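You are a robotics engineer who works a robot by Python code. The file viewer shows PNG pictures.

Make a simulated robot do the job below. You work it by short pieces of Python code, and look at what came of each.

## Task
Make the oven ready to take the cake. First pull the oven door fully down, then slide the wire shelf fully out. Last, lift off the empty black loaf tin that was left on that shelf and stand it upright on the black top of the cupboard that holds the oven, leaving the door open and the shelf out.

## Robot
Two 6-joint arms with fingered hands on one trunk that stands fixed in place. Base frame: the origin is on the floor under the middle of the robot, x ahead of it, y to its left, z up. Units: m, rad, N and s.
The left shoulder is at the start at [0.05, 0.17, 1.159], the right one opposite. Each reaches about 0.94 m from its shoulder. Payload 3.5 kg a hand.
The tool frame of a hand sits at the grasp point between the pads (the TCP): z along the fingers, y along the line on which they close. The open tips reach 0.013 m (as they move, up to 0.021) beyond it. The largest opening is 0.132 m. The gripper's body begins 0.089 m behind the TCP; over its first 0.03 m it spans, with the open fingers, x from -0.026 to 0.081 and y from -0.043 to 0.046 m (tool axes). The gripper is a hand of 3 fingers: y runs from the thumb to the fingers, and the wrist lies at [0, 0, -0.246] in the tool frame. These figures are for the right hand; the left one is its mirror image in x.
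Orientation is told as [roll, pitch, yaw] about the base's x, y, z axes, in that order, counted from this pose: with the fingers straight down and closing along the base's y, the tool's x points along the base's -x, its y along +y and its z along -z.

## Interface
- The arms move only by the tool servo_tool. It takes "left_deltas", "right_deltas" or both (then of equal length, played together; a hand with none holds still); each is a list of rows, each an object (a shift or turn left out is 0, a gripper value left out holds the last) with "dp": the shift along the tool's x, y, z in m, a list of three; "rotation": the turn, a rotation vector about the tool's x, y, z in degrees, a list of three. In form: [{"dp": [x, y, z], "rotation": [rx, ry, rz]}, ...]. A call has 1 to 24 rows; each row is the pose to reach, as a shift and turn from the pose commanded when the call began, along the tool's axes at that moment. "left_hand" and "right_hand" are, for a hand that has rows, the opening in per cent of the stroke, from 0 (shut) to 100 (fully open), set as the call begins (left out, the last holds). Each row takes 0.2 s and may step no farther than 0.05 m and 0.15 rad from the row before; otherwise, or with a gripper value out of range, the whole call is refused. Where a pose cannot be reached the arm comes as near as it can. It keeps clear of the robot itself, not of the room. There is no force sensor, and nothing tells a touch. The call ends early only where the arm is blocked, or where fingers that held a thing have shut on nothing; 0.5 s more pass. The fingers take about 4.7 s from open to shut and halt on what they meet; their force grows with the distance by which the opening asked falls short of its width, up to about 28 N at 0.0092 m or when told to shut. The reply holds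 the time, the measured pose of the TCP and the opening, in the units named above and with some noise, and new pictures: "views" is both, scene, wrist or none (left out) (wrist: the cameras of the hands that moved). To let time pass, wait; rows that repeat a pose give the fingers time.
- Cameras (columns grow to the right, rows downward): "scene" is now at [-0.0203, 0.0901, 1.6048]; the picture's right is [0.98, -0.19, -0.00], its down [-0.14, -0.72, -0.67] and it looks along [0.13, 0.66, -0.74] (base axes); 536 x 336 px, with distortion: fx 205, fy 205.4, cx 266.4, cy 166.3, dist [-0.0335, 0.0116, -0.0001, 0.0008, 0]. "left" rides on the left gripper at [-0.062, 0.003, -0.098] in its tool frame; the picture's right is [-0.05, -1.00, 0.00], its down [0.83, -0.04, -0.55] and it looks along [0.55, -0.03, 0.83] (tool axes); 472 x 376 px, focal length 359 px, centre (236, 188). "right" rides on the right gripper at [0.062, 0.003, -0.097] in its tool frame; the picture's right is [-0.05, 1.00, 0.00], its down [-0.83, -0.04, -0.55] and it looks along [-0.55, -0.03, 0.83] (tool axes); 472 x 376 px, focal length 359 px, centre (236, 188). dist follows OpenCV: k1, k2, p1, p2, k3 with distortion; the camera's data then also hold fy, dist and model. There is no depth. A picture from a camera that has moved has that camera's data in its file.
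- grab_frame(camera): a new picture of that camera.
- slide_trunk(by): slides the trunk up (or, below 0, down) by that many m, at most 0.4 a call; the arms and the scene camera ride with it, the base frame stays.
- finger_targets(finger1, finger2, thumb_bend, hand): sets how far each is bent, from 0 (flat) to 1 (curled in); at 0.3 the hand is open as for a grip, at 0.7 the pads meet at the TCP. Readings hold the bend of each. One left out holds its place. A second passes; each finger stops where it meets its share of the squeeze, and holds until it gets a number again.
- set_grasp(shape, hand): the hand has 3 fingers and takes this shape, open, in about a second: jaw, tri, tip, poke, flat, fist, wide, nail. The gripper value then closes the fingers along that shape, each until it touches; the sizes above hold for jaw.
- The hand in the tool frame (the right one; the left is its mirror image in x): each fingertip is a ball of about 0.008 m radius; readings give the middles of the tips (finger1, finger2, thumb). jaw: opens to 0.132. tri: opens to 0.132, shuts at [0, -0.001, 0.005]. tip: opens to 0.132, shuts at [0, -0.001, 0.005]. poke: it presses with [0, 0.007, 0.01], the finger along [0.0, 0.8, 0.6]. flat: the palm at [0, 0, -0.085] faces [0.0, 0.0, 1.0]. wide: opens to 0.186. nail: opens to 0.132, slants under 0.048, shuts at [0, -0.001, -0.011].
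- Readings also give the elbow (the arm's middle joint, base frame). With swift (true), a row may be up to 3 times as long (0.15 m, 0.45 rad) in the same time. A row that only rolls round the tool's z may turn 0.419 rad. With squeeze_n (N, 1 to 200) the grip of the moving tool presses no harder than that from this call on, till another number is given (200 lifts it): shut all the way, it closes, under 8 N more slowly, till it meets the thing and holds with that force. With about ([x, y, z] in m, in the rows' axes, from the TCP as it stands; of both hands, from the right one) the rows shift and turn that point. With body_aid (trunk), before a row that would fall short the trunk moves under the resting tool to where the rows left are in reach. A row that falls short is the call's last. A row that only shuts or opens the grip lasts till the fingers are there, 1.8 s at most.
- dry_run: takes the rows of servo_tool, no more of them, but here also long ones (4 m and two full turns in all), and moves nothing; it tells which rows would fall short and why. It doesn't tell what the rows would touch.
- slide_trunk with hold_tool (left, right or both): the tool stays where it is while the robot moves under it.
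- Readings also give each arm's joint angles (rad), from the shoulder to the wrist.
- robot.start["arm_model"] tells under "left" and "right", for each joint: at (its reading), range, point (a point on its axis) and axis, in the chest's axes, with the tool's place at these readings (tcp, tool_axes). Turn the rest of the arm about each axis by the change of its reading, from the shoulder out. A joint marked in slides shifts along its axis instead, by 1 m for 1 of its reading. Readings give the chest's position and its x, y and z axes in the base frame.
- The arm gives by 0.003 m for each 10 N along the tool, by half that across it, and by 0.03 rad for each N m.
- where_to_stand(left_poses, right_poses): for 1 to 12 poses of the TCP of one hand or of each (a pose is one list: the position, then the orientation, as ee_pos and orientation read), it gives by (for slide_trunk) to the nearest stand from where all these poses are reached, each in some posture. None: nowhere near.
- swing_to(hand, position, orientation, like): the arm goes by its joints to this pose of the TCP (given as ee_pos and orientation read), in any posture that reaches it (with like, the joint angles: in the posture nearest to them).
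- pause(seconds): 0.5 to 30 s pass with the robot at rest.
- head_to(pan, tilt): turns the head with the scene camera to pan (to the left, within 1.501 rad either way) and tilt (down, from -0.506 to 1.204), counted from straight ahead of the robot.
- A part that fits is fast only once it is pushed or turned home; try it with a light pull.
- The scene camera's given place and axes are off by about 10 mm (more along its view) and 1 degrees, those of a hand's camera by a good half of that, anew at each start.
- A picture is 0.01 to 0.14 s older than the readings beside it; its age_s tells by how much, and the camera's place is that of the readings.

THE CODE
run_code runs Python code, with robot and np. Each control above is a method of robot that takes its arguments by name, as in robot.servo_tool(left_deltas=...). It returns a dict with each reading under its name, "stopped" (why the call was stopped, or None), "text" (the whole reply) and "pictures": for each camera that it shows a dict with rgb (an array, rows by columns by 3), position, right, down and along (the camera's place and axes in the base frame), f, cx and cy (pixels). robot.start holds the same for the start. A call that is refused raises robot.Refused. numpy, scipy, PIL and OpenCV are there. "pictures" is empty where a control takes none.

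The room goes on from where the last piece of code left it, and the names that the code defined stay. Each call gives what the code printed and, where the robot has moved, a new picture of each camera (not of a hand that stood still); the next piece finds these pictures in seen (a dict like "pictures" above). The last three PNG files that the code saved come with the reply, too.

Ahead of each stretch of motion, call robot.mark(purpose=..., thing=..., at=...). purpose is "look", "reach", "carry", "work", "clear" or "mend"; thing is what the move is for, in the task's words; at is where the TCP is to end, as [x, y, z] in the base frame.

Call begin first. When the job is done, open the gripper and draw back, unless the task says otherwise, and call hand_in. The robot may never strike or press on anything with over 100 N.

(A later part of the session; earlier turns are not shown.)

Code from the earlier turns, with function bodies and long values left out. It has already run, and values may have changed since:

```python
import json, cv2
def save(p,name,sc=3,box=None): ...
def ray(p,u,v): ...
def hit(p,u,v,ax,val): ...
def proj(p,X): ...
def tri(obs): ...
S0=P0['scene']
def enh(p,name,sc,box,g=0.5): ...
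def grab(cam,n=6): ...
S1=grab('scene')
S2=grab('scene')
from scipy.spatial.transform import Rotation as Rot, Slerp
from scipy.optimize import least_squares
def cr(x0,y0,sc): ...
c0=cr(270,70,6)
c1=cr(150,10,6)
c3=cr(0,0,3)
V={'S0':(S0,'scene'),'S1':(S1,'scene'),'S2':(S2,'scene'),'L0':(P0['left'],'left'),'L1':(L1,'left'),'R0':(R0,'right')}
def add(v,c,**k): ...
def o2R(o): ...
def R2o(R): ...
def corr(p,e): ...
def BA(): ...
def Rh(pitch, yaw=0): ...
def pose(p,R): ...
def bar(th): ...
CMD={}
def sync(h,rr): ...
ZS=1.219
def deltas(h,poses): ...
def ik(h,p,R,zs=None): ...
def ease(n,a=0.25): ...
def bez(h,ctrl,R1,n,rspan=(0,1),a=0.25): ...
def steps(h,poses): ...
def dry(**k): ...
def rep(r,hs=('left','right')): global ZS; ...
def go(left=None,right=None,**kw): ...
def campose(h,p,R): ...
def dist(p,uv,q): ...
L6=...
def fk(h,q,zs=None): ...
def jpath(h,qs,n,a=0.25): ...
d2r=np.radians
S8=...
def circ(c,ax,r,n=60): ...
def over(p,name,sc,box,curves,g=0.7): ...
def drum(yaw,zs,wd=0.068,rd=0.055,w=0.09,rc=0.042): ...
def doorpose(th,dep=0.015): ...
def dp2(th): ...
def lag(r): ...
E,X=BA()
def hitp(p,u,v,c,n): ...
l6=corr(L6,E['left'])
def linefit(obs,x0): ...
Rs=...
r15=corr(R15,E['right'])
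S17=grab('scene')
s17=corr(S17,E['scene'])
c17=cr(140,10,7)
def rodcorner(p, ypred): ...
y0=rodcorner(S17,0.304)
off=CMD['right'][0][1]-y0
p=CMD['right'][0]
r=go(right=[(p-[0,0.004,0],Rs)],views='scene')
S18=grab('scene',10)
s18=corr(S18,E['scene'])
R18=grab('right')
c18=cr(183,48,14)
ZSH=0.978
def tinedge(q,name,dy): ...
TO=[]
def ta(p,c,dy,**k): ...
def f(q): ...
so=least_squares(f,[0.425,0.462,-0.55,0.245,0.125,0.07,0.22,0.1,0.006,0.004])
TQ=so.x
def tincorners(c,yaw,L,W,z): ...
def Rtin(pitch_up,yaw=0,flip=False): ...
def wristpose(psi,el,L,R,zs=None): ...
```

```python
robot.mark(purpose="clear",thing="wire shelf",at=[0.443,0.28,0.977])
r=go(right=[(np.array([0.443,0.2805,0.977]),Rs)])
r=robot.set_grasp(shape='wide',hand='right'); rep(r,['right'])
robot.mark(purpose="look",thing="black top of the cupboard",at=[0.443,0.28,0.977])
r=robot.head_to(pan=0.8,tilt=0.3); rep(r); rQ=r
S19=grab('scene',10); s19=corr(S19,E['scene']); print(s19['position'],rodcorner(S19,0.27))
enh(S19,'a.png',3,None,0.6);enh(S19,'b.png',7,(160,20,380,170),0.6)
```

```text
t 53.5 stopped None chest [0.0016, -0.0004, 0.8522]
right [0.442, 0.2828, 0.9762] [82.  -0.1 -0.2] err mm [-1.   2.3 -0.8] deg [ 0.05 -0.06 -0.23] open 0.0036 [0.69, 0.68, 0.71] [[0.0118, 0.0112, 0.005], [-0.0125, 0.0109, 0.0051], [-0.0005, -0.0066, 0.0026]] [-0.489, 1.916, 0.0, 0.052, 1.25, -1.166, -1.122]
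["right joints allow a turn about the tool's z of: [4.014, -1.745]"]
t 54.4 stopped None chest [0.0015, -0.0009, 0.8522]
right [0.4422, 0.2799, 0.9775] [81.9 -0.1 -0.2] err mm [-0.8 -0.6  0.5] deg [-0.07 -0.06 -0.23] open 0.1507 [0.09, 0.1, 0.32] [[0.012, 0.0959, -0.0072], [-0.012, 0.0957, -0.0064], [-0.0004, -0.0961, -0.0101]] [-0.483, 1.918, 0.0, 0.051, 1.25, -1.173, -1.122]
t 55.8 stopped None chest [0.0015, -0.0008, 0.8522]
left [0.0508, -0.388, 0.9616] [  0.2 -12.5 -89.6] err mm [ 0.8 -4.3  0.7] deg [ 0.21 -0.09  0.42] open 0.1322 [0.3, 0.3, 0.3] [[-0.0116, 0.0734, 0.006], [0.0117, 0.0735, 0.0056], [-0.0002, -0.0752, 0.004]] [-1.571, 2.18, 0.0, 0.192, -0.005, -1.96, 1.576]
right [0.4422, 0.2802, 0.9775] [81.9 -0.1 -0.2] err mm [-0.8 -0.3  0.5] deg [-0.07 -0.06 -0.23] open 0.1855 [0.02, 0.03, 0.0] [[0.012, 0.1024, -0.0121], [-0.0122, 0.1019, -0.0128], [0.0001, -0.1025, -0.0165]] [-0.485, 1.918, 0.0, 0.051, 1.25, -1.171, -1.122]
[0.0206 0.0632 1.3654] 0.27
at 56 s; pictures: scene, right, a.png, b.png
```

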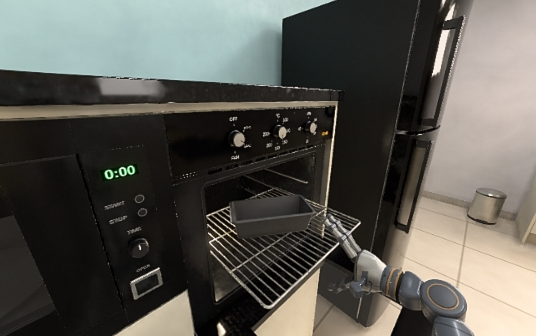

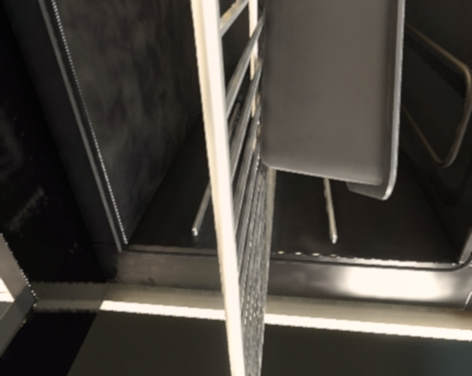

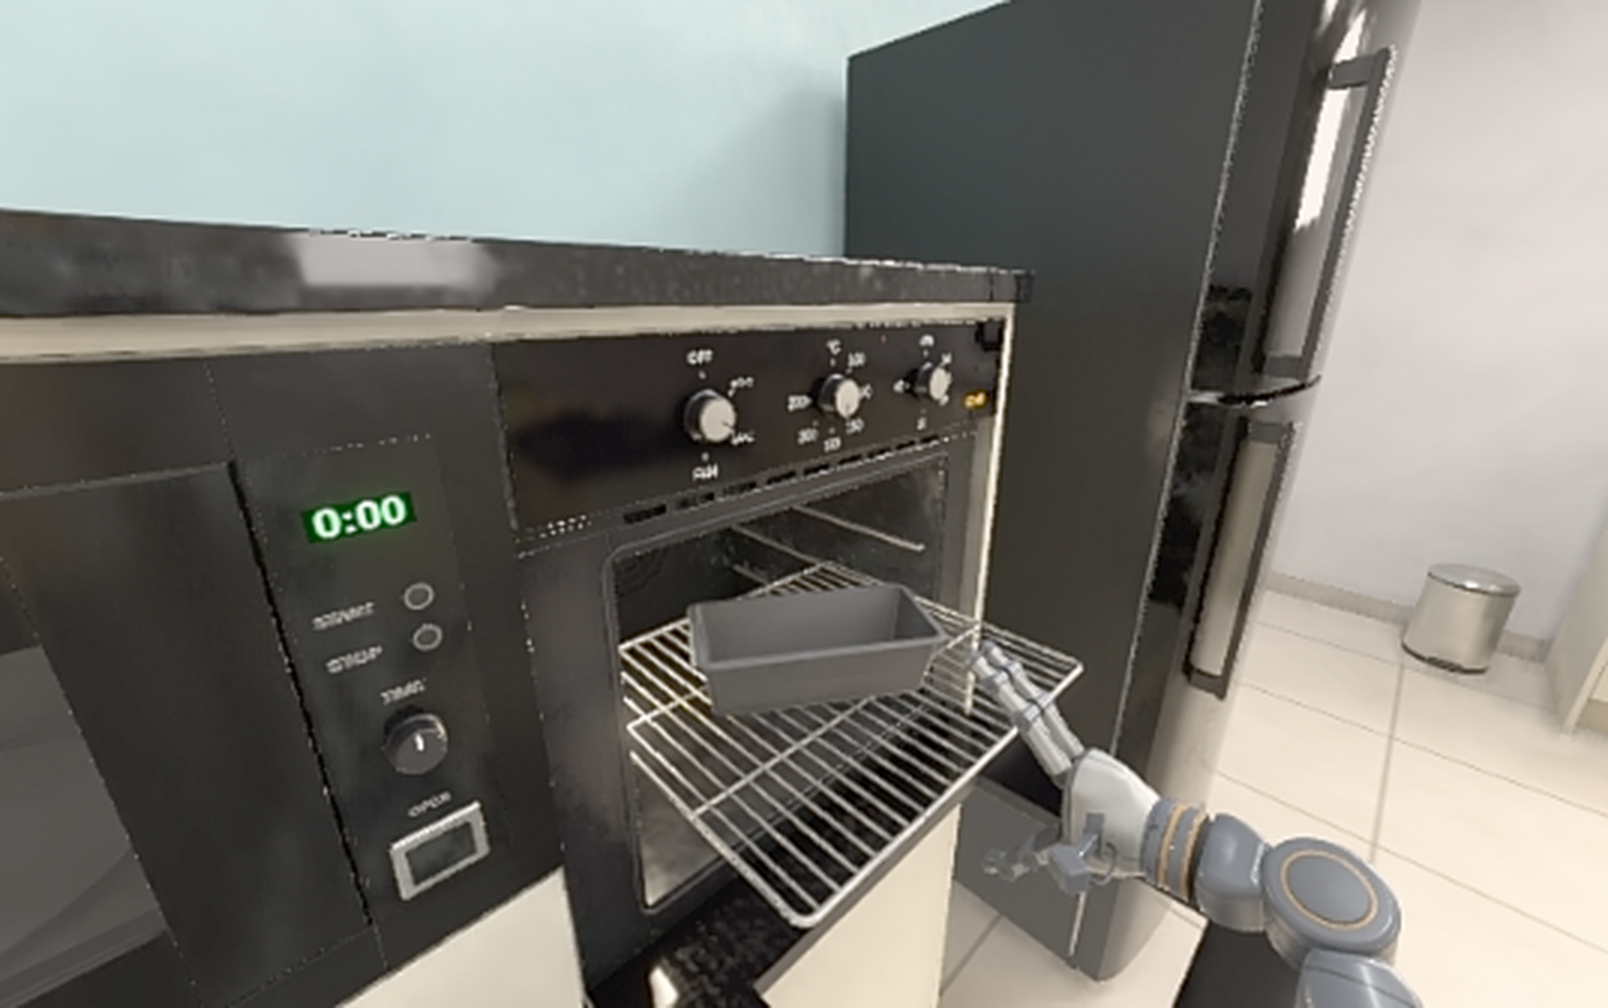

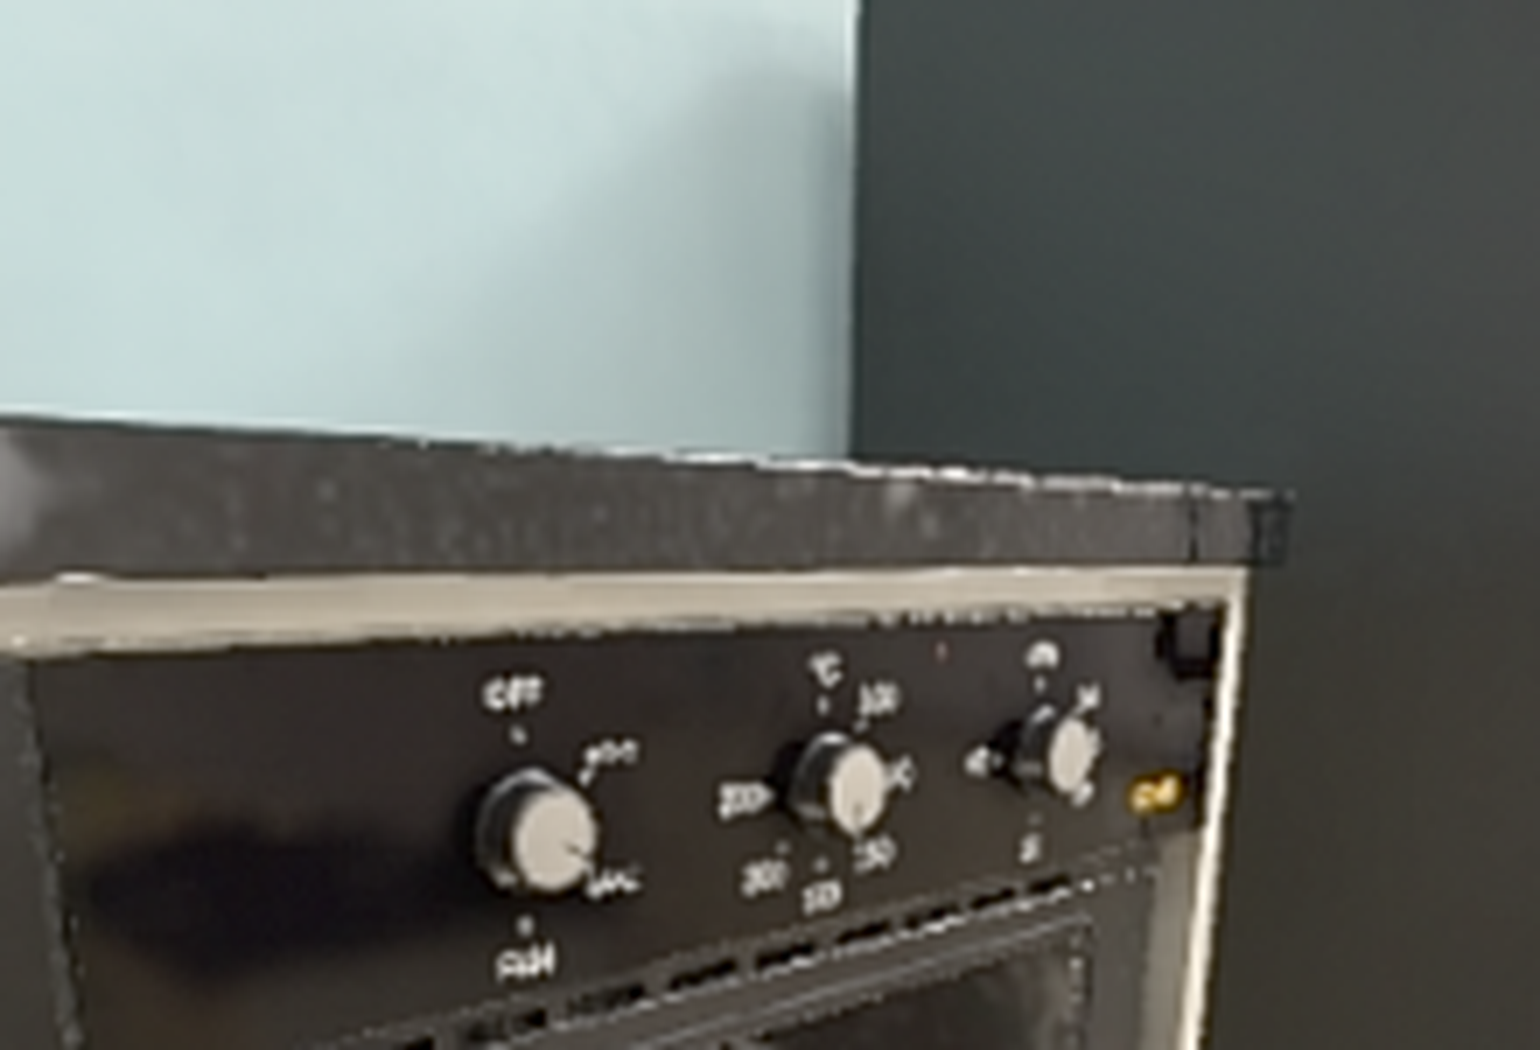

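```python
c19=cr(160,20,7); V['S19']=(S19,'scene')
add('S19',c19,OFF=(513,691),knob1=(555,840),knob2=(857,790),knob3=(1071,754),disp=(1155,795),topc=(1293,494))
add('S19',c3,clock=(359,517),btn=(440,852))
E,X=BA()
s0,s1,s2,s8,s19=[corr(p,E['scene']) for p in(S0,S1,S2,S8,S19)]
print('top edge',linefit([(s19,c19(20,416)),(s19,c19(500,445)),(s19,c19(950,472)),(s19,c3(20,210)),(s2,c1(60,740)),(s2,c1(460,495)),(s2,c1(800,295)),(s1,c1(550,310)),(s1,c1(800,182)),(s0,c0(1150,103))],[0.44,1.395]))
R19=grab('right'); r19=corr(R19,E['right']); enh(R19,'a.png',3,None,0.7)
TO=[];s18=corr(S18,E['scene']);l6=corr(L6,E['left'])
over(s19,'b.png',12,(220,180,330,250),[tincorners(TQ,TQ[2],TQ[3],TQ[4],ZSH+TQ[5]),tincorners(TQ,TQ[2],TQ[6],TQ[7],ZSH)],0.6)
over(r19,'a.png',3,None,[tincorners(TQ,TQ[2],TQ[3],TQ[4],ZSH+TQ[5]),tincorners(TQ,TQ[2],TQ[6],TQ[7],ZSH)],0.7)
```

```text
cost 29.39487989087804 237
scene [-0.0162 -0.0028 -0.0048 -0.0028 -0.0034 -0.0247] [0.0023 0.0019 0.0015 0.0018 0.0018 0.0012]
left [-0.0014 -0.0019  0.0048  0.0028 -0.0032 -0.0027] [0.0042 0.0031 0.0028 0.0026 0.0026 0.0018]
right [-0.0008  0.0089  0.006   0.0014  0.0031  0.0055] [0.0034 0.0035 0.0036 0.0022 0.0021 0.0022]
OFF [0.2876 0.4483 1.3228] [0.0018 0.002  0.0019]
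btn [0.0616 0.4463 1.0233] [0.0013 0.003  0.0035]
ck [0.1889 0.4358 0.4921] [0.0021 0.0025 0.0048]
clock [0.062  0.4458 1.2544] [0.0012 0.0024 0.0019]
disp [0.6814 0.4488 1.2489] [0.0021 0.0018 0.0016]
dl24 [0.1434 0.2653 1.1696] [0.0016 0.0024 0.0025]
doorBL [0.1402 0.4529 0.7367] [0.0024 0.0026 0.004 ]
doorBR [0.7412 0.4501 0.7387] [0.0029 0.0021 0.0053]
doorTL [0.1435 0.4497 1.2181] [0.0015 0.0022 0.0028]
doorTR [0.7403 0.4505 1.2167] [0.0022 0.002  0.0019]
f0 [ 0.7927 -0.1054  0.    ] [0.0036 0.0029 0.002 ]
f1 [ 1.3867 -0.1082  0.    ] [0.005  0.0035 0.002 ]
f2 [ 1.973  -0.1084  0.    ] [0.0085 0.0049 0.002 ]
f3 [0.7827 0.455  0.0367] [0.0113 0.0092 0.0254]
frameTR [0.7447 0.4438 1.3562] [0.0189 0.0093 0.0071]
k160 [0.4561 0.4495 1.2573] [0.0021 0.0028 0.0018]
knob1 [0.2881 0.4303 1.2788] [0.0017 0.002  0.0015]
knob2 [0.4313 0.4303 1.2789] [0.0024 0.0022 0.0016]
knob3 [0.5758 0.4316 1.2787] [0.002  0.0018 0.0015]
logo [0.4372 0.45   0.7834] [0.0019 0.0018 0.003 ]
lth [0.6836 0.0949 1.1139] [0.0019 0.0016 0.0018]
rf1 [ 0.6715 -0.0956  1.0738] [0.0021 0.0015 0.0021]
shL [0.228  0.4963 0.9723] [0.0017 0.0027 0.0027]
shR [0.6583 0.4924 0.9743] [0.0023 0.0025 0.0028]
t160 [0.4651 0.4495 1.2483] [0.0021 0.0021 0.0018]
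topback [0.7704 1.067  1.3989] [0.0266 0.0343 0.0085]
topc [0.7757 0.4373 1.3972] [0.0057 0.003  0.0021]
winBL [0.2595 0.4495 0.8445] [0.0018 0.0017 0.0025]
winBR [0.6414 0.4502 0.8446] [0.002  0.0019 0.0026]
winTR [0.6416 0.4495 1.1185] [0.002  0.0016 0.0021]
[('S10', 'f3', array([-1.1, -3.2]))]
top edge (array([0.4379, 1.3954]), array([ 0. , -0.3,  0.5, -0.2, -0.9,  0.8,  1.1, -0.2,  1. , -1.9]))
at 56 s; pictures: b.png, a.png
```

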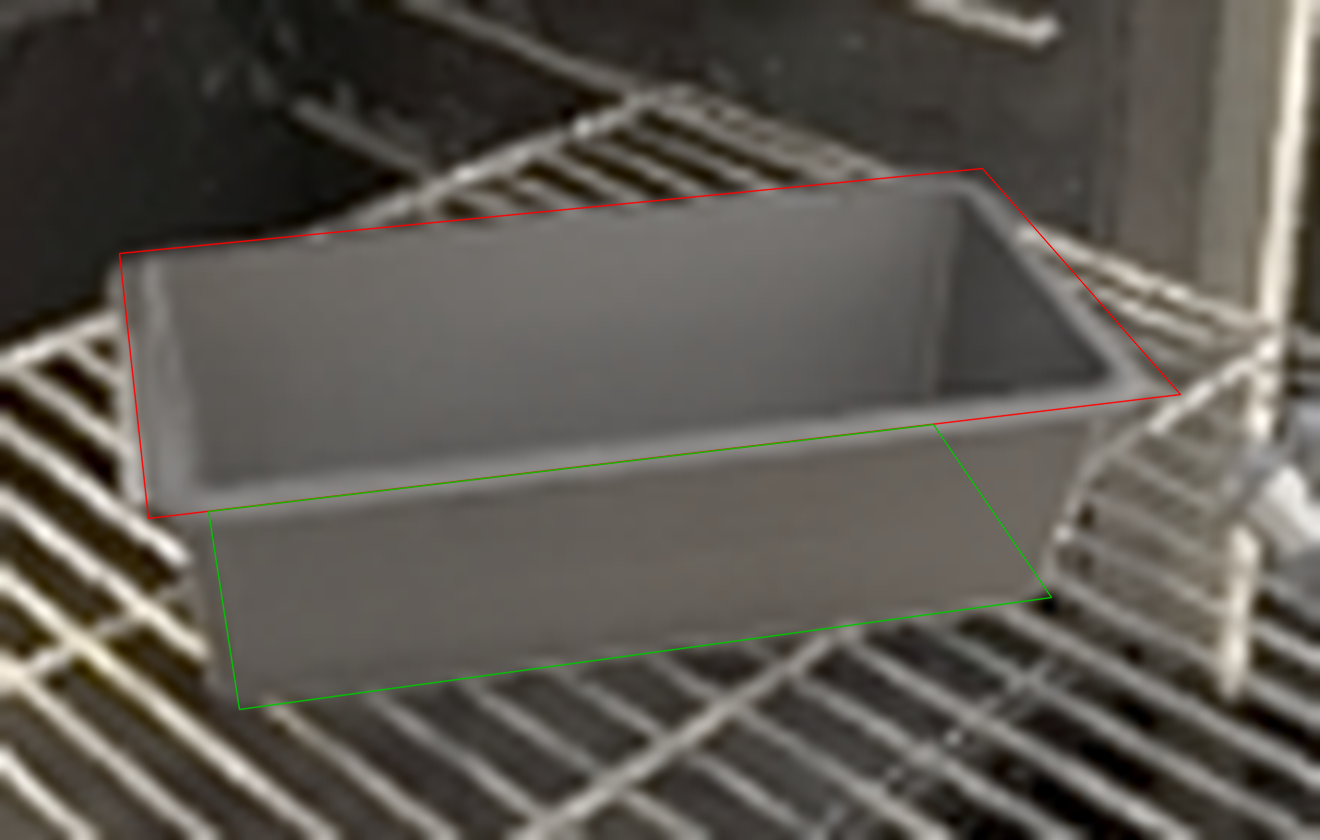

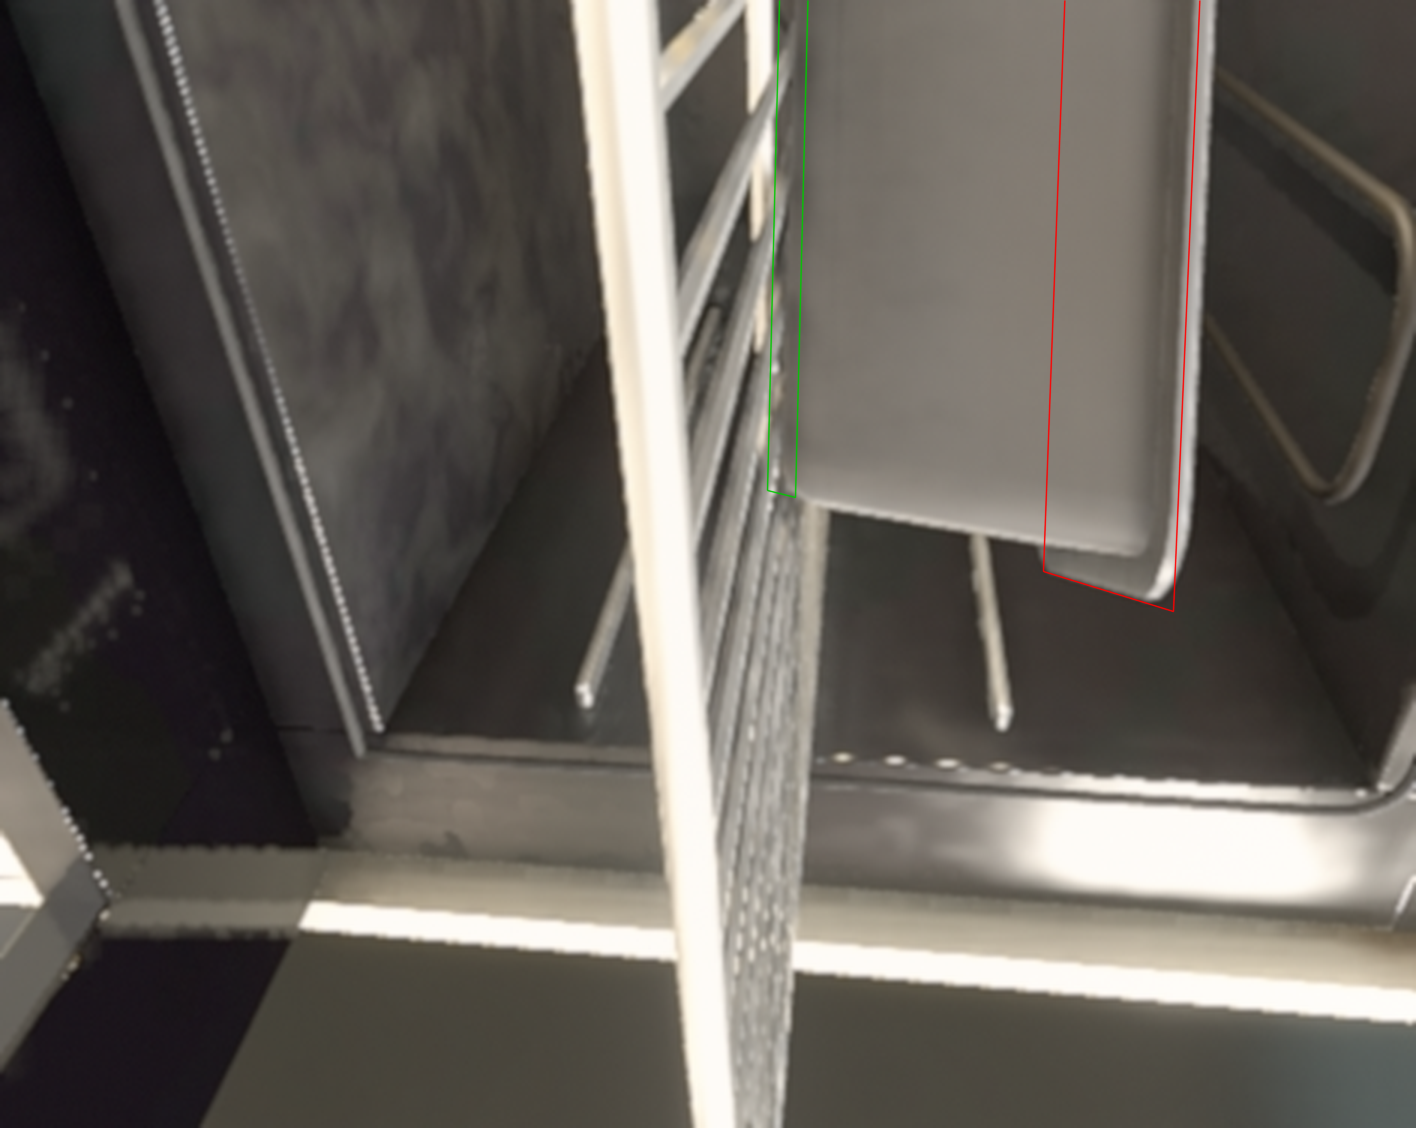

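```python
def short(d): return [l[:150] for l in d['text'].split('\n') if 'fingertips' not in l]
for lel,lyaw in[(47,-96),(47,-97),(47,-98),(47,-100)]:
  for el in(45,47):
    best=None
    for psi in range(54,68):
        pr=wristpose(psi,el,0.692,Rtin(14)); pl=fk('left',[d2r(lyaw),d2r(90+lel),0,0.19,0,-1.96,1.571])
        d=robot.dry_run(right_deltas=deltas('right',[wristpose(20,40,0.6,Rtin(12)),pr]),left_deltas=deltas('left',[pl,pl]))
        if 'every row' in d['text']: best=(psi,pr[0])
        else: break
    print(lel,lyaw,el,best,short(d))
TC=np.array([0.4228,0.459,0]); ty=d2r(-31.3); ta_=np.array([np.cos(ty),np.sin(ty),0]); tb_=np.array([-ta_[1],ta_[0],0])
for dl,ag in[(25,0.069),(28,0.066),(30,0.064),(32,0.062)]:
    R=Rtin(-3,58.7-dl); p=TC+ag*ta_+[0,0,ZSH+0.039]
    d=robot.dry_run(right_deltas=deltas('right',[(p-0.15*R[:,2],R),(p,R)])); print(dl,p,ik('right',p,R),short(d))
```

```text
47 -96 45 (58, array([0.3093, 0.4837, 1.402 ])) ['right hand would fall short: row 2 (row 2: the arm would meet the other arm; short by 0.01 m and 0.0 rad; no clear posture reaches the last pose from ']
47 -96 47 (57, array([0.307 , 0.4645, 1.4188])) ['right hand would fall short: row 2 (row 2: the arm would meet the other arm; short by 0.011 m and 0.0 rad; no clear posture reaches the last pose from']
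47 -97 45 (60, array([0.2947, 0.4925, 1.402 ])) ['right hand would fall short: row 2 (row 2: the arm would meet the other arm; short by 0.013 m and 0.0 rad; no clear posture reaches the last pose from']
47 -97 47 (59, array([0.2931, 0.4732, 1.4188])) ['right hand would fall short: row 2 (row 2: the arm would meet the other arm; short by 0.012 m and 0.0 rad; no clear posture reaches the last pose from']
47 -98 45 (61, array([0.2872, 0.4967, 1.402 ])) ['right hand would fall short: row 2 (row 2: the arm would meet the other arm; short by 0.006 m and 0.0 rad; no clear posture reaches the last pose from']
47 -98 47 (60, array([0.286 , 0.4774, 1.4188])) ['right hand would fall short: row 2 (row 2: the arm would meet the other arm; short by 0.005 m and 0.0 rad; no clear posture reaches the last pose from']
47 -100 45 None ["left hand would fall short: row 1, 2 (row 1: the arm would meet the robot's body; short by 0.006 m and 0.017 rad; no clear posture reaches the last po"]
47 -100 47 None ["left hand would fall short: row 1, 2 (row 1: the arm would meet the robot's body; short by 0.006 m and 0.017 rad; no clear posture reaches the last po"]
25 [0.4818 0.4232 1.017 ] [ 0.711 34.387 14.395 90.081] ['right hand would fall short: row 1, 2 (row 1: joint 3 at its end (1 is at the shoulder); short by 0.02 m and 0.227 rad; the last pose is in reach with']
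28 [0.4792 0.4247 1.017 ] [ 0.697 34.661 14.683 86.935] ['right hand would fall short: row 1 (row 1: joint 3 at its end (1 is at the shoulder); short by 0.006 m and 0.052 rad; another posture of the arm reach']
30 [0.4775 0.4258 1.017 ] [ 0.688 34.882 14.88  84.808] ['every row is in reach']
32 [0.4758 0.4268 1.017 ] [ 0.679 35.136 15.082 82.655] ['every row is in reach']
at 56 s; pictures: scene
```

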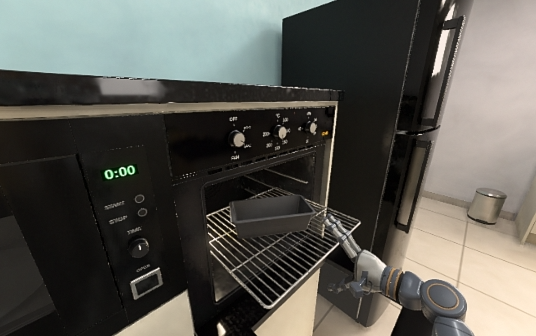

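```python
def handpts(opening):
    # spheres (x,y,z,r) in the tool frame, rough
    yt=opening/2+0.008; zt=np.interp(yt,[0.074,0.102],[0.005,-0.013]); ym=np.interp(yt,[0.008,0.03,0.074,0.102],[0.042,0.052,0.07,0.08]); zm=np.interp(yt,[0.008,0.074,0.102],[-0.028,-0.04,-0.05])
    P=[]
    for x,sg in[(0.012,1),(-0.012,1),(0,-1)]:
        for t in np.linspace(0,1,7):
            P.append([x,sg*(yt+(ym-yt)*t),zt+(zm-zt)*t,0.008+0.002*t]); P.append([x,sg*(ym+(0.034-ym)*t),zm+(-0.088-zm)*t,0.011])
    for y in(-0.035,-0.018,0,0.018,0.035):
        for x in(-0.018,0.018):
            for z in(-0.096,-0.11,-0.128): P.append([x,y,z,0.011])
    for z in(-0.145,-0.16,-0.175): P.append([0,0,z,0.031])
    for z in(-0.195,-0.215): P.append([0,0,z,0.038])
    P.append([0,0,-0.246,0.052]); P+= [[0.065,0,-0.105,0.02],[0.04,0,-0.105,0.012]]
    return np.array(P)
def boxd(P,c,h): 
    q=np.abs(P-c)-h; return np.linalg.norm(np.maximum(q,0),axis=1)+np.minimum(q.max(1),0)
def tind(P,c,yaw,z0=ZSH):
    Q=Rot.from_euler('z',-yaw).apply(P-[c[0],c[1],z0]); zz=np.clip(Q[:,2],0,0.072)
    def rr(hl,hw,rc):
        q=np.stack([np.abs(Q[:,0])-hl+rc,np.abs(Q[:,1])-hw+rc],1); return np.linalg.norm(np.maximum(q,0),axis=1)+np.minimum(q.max(1),0)-rc
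    def ext(d,z0,z1):
        dz=np.maximum(z0-Q[:,2],Q[:,2]-z1); return np.hypot(np.maximum(d,0),np.maximum(dz,0))+np.minimum(np.maximum(d,dz),0)
    return np.minimum(ext(rr(0.107+0.125*zz,0.0465+0.125*zz,0.01),0,0.072),ext(rr(0.125,0.0645,0.016),0.069,0.072))
def clear(poses,opening,tc,tyaw):
    S=handpts(opening); out=[]
    for p,R in poses:
        P=p+S[:,:3]@R.T
        out.append([*p,(tind(P,tc,tyaw)-S[:,3]).min(),(boxd(P,[0.4435,0.468,0.975],[0.221,0.2,0.0035])-S[:,3]).min(),*ik('right',p,R)])
    return np.array(out)
R1g=Rtin(-3,58.7-31); p1g=TC+0.063*ta_+[0,0,ZSH+0.040]
p0=CMD['right'][0]
rp=bez('right',[p0+[0.01,-0.07,0.04],[0.55,0.19,1.04],p1g-0.17*R1g[:,2],p1g-0.08*R1g[:,2],p1g],R1g,24,rspan=(0,0.5),a=0.15)
print(clear(rp,0.168,TC,ty)); d=dry(right=rp)
```

```text
[[ 0.4433  0.2786  0.9781  0.0615  0.0633  0.473  27.461  19.793  67.929 ]
 [ 0.4445  0.2731  0.9813  0.0635  0.0658  0.478  26.552  20.356  70.172 ]
 [ 0.4475  0.2643  0.9866  0.0676  0.0674  0.487  25.045  21.121  73.853 ]
 [ 0.4536  0.253   0.9937  0.0747  0.066   0.503  23.065  21.818  78.68  ]
 [ 0.4623  0.2427  1.0011  0.0839  0.0648  0.522  21.18   22.133  83.384 ]
 [ 0.4734  0.2346  1.0081  0.0937  0.0659  0.543  19.605  22.055  87.589 ]
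 [ 0.4865  0.2297  1.0147  0.1019  0.068   0.567  18.456  21.628  91.17  ]
 [ 0.5007  0.2299  1.0203  0.1091  0.0688  0.592  17.901  20.893  93.955 ]
 [ 0.5138  0.2368  1.0244  0.113   0.0652  0.616  18.097  19.905  95.774 ]
 [ 0.5226  0.2492  1.0264  0.1126  0.0557  0.637  18.928  18.766  96.712 ]
 [ 0.5271  0.2639  1.0271  0.1095  0.0424  0.652  20.08   17.563  97.043 ]
 [ 0.5283  0.2793  1.0269  0.1033  0.0278  0.663  21.362  16.34   96.922 ]
 [ 0.5274  0.2947  1.0263  0.0946  0.0272  0.668  22.675  16.173  95.658 ]
 [ 0.5249  0.3099  1.0254  0.0846  0.0264  0.671  24.009  16.017  94.372 ]
 [ 0.5212  0.3249  1.0245  0.0738  0.0244  0.673  25.352  15.874  93.076 ]
 [ 0.5165  0.3396  1.0235  0.0625  0.0211  0.675  26.698  15.741  91.776 ]
 [ 0.5112  0.354   1.0226  0.0508  0.0201  0.677  28.045  15.618  90.475 ]
 [ 0.5053  0.3683  1.0216  0.0389  0.0192  0.678  29.391  15.503  89.174 ]
 [ 0.4989  0.3823  1.0207  0.0272  0.0182  0.679  30.735  15.394  87.875 ]
 [ 0.4921  0.3962  1.0198  0.0174  0.0174  0.681  32.077  15.29   86.577 ]
 [ 0.4855  0.4092  1.019   0.0122  0.0166  0.682  33.346  15.192  85.348 ]
 [ 0.4806  0.4187  1.0184  0.0094  0.016   0.683  34.271  15.12   84.453 ]
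 [ 0.4776  0.4244  1.0181  0.0066  0.0143  0.684  34.823  15.076  83.918 ]
 [ 0.4766  0.4263  1.018   0.0047  0.0137  0.684  35.005  15.061  83.741 ]]
right steps (np.float64(0.0155), 0.1554) ik [ 0.684 35.005 15.061 83.741]
every row is in reach
right fingertips at the last pose, as now bent (base frame): [[0.573, 0.462, 1.031], [0.573, 0.462, 1.007], [0.394, 0.364, 1.019]]
at 56 s; pictures: scene
```

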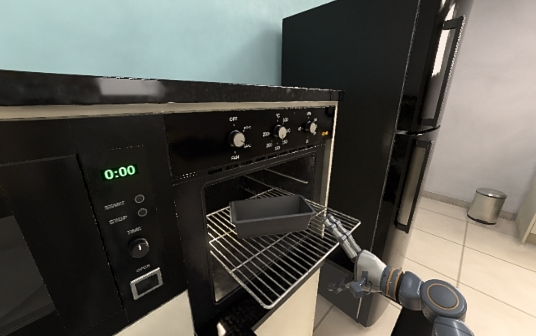

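```python
rp=bez('right',[p0+[0.015,-0.035,0.04],[0.535,0.24,1.04],p1g-0.14*R1g[:,2],p1g-0.07*R1g[:,2],p1g],R1g,24,rspan=(0,0.56),a=0.15)
cl=clear(rp,0.168,TC,ty); print(cl[:,3].min(),cl[:,4].min()); d=dry(right=rp)
if 'every row' in d['text'] and cl[:,3].min()>0.003 and cl[:,4].min()>0.01 and steps('right',rp)[1]<0.149:
    robot.mark(purpose="reach",thing="loaf tin",at=[float(x) for x in p1g])
    r=go(right=rp,right_hand=89); rR=r
    S20=grab('scene');R20=grab('right')
    enh(S20,'a.png',8,(200,170,400,320),0.6)
    over(corr(R20,E['right']),'b.png',3,None,[tincorners(TC,ty,0.25,0.129,ZSH+0.072)],0.7)
```

```text
0.004708757943808414 0.013678956941798728
right steps (np.float64(0.0126), 0.1387) ik [ 0.684 35.005 15.061 83.741]
every row is in reach
right fingertips at the last pose, as now bent (base frame): [[0.573, 0.462, 1.031], [0.573, 0.462, 1.007], [0.394, 0.364, 1.019]]
t 61.0 stopped None chest [0.0016, -0.0006, 0.8522]
right [0.4776, 0.4271, 1.0188] [ -2.9  86.9 -65.2] err mm [1.  0.8 0.8] deg [-0.14  0.1   0.02] open 0.1647 [0.15, 0.14, 0.05] [[0.0121, 0.0908, -0.0061], [-0.0121, 0.091, -0.0059], [0.0001, -0.0918, -0.0054]] [-0.609, 1.838, 0.0, 0.264, 1.484, -1.463, 0.278]
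["right joints allow a turn about the tool's z of: [2.618, -3.142]"]
at 61 s; pictures: scene, right, a.png, b.png
```

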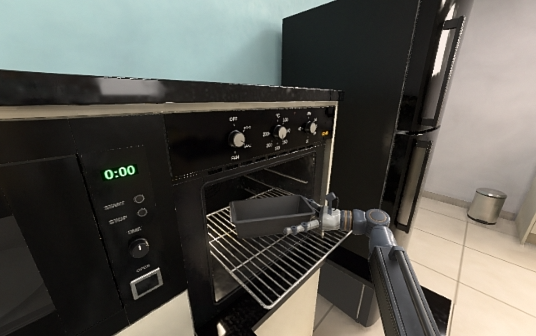

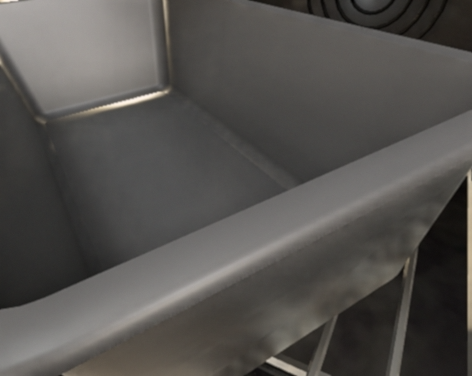

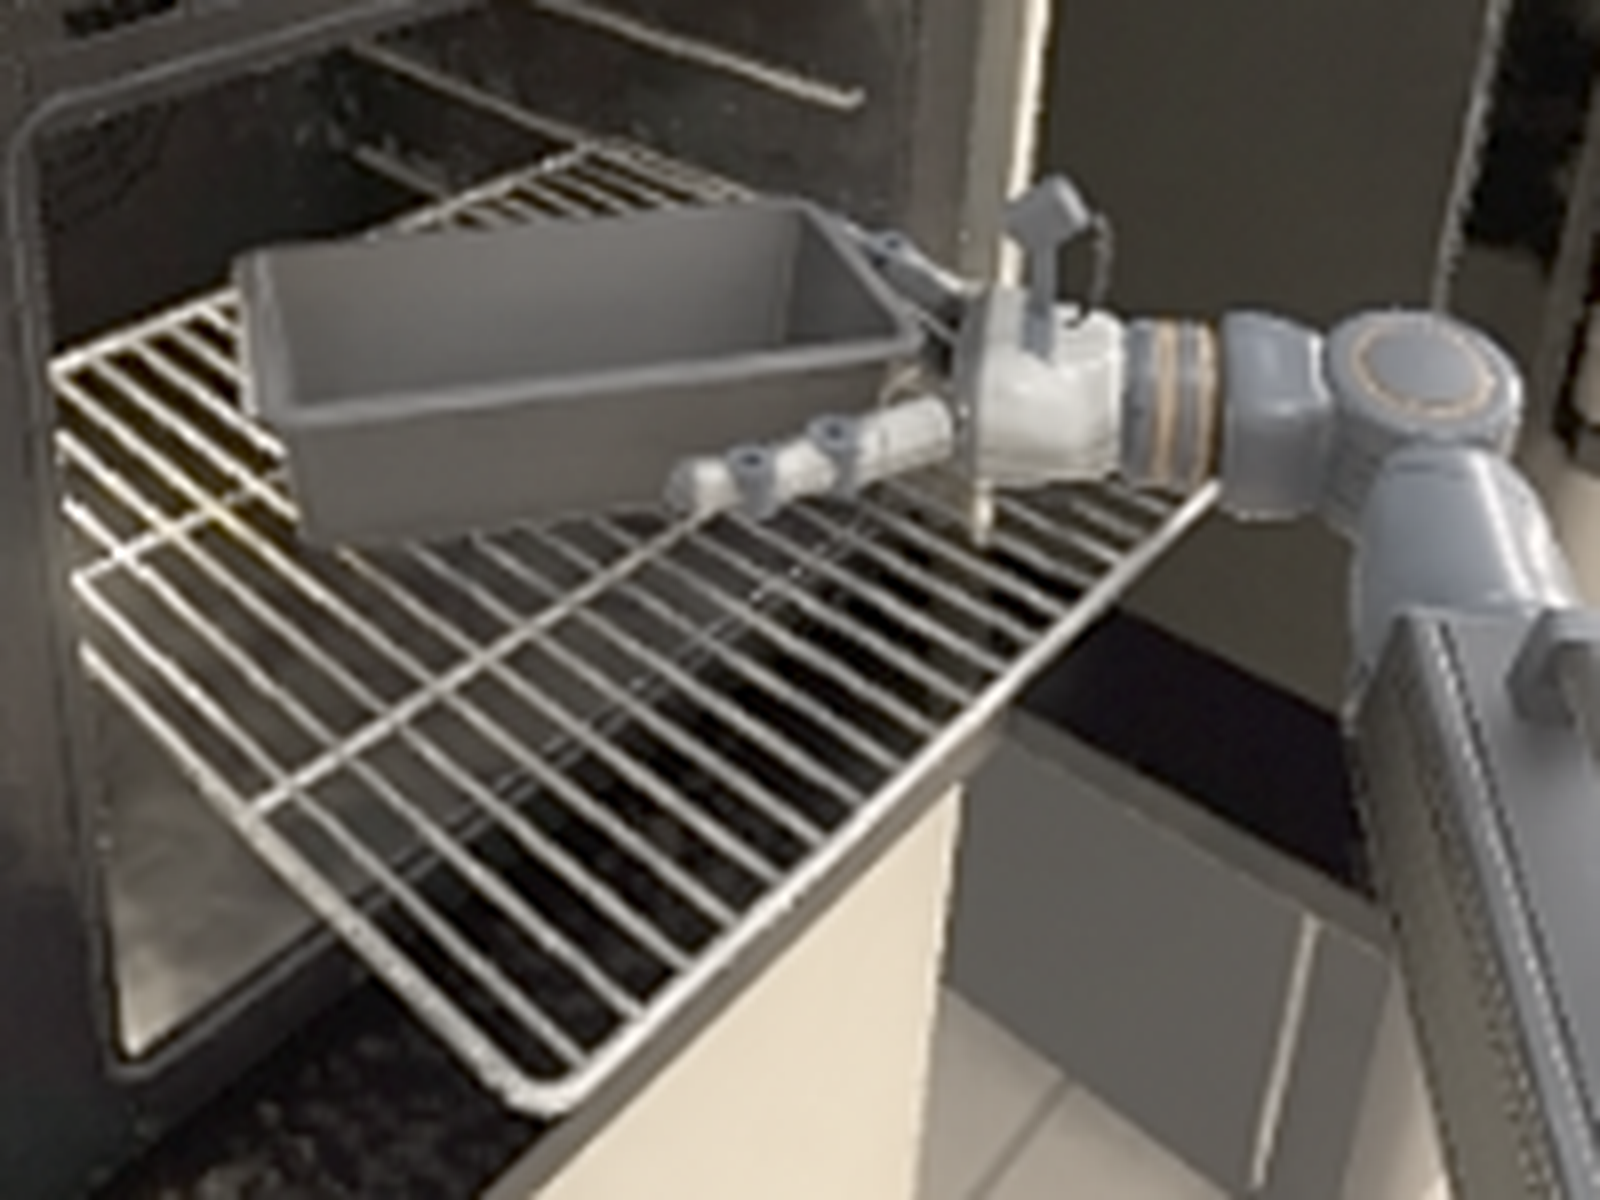

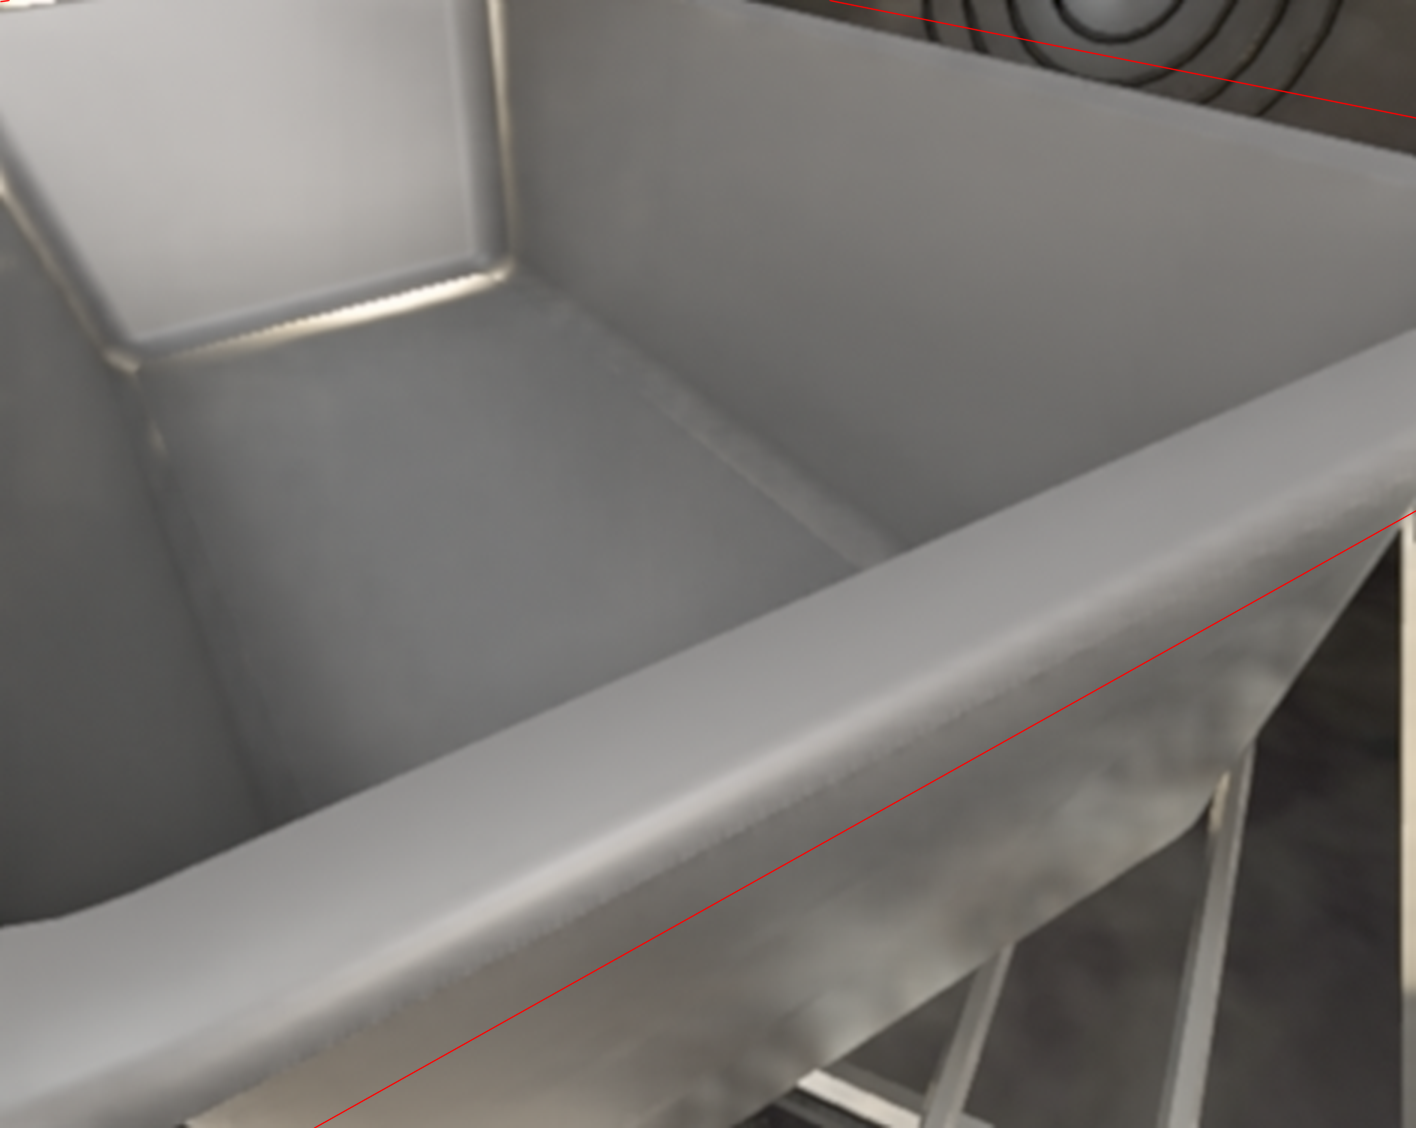

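```python
q=(p1g+0.005*R1g[:,2],R1g)
r=go(right=[q]*9,right_hand=0,squeeze_n=12); rS=r
S21=grab('scene');R21=grab('right')
enh(S21,'a.png',8,(200,170,400,320),0.6);enh(R21,'b.png',2,None,0.7)
```

```text
t 63.3 stopped None chest [0.0017, -0.0006, 0.8522]
right [0.4743, 0.4301, 1.0171] [ -1.8  86.9 -64.1] err mm [-0.  -0.6 -0.6] deg [-0.12  0.05  0.07] open 0.1258 [0.32, 0.36, 0.31] [[0.012, 0.0716, 0.0051], [-0.0118, 0.0641, 0.0069], [0.0004, -0.0697, 0.0067]] [-0.618, 1.836, 0.0, 0.265, 1.484, -1.459, 0.274]
["right joints allow a turn about the tool's z of: [2.618, -3.142]"]
at 63 s; pictures: scene, right, a.png, b.png
```

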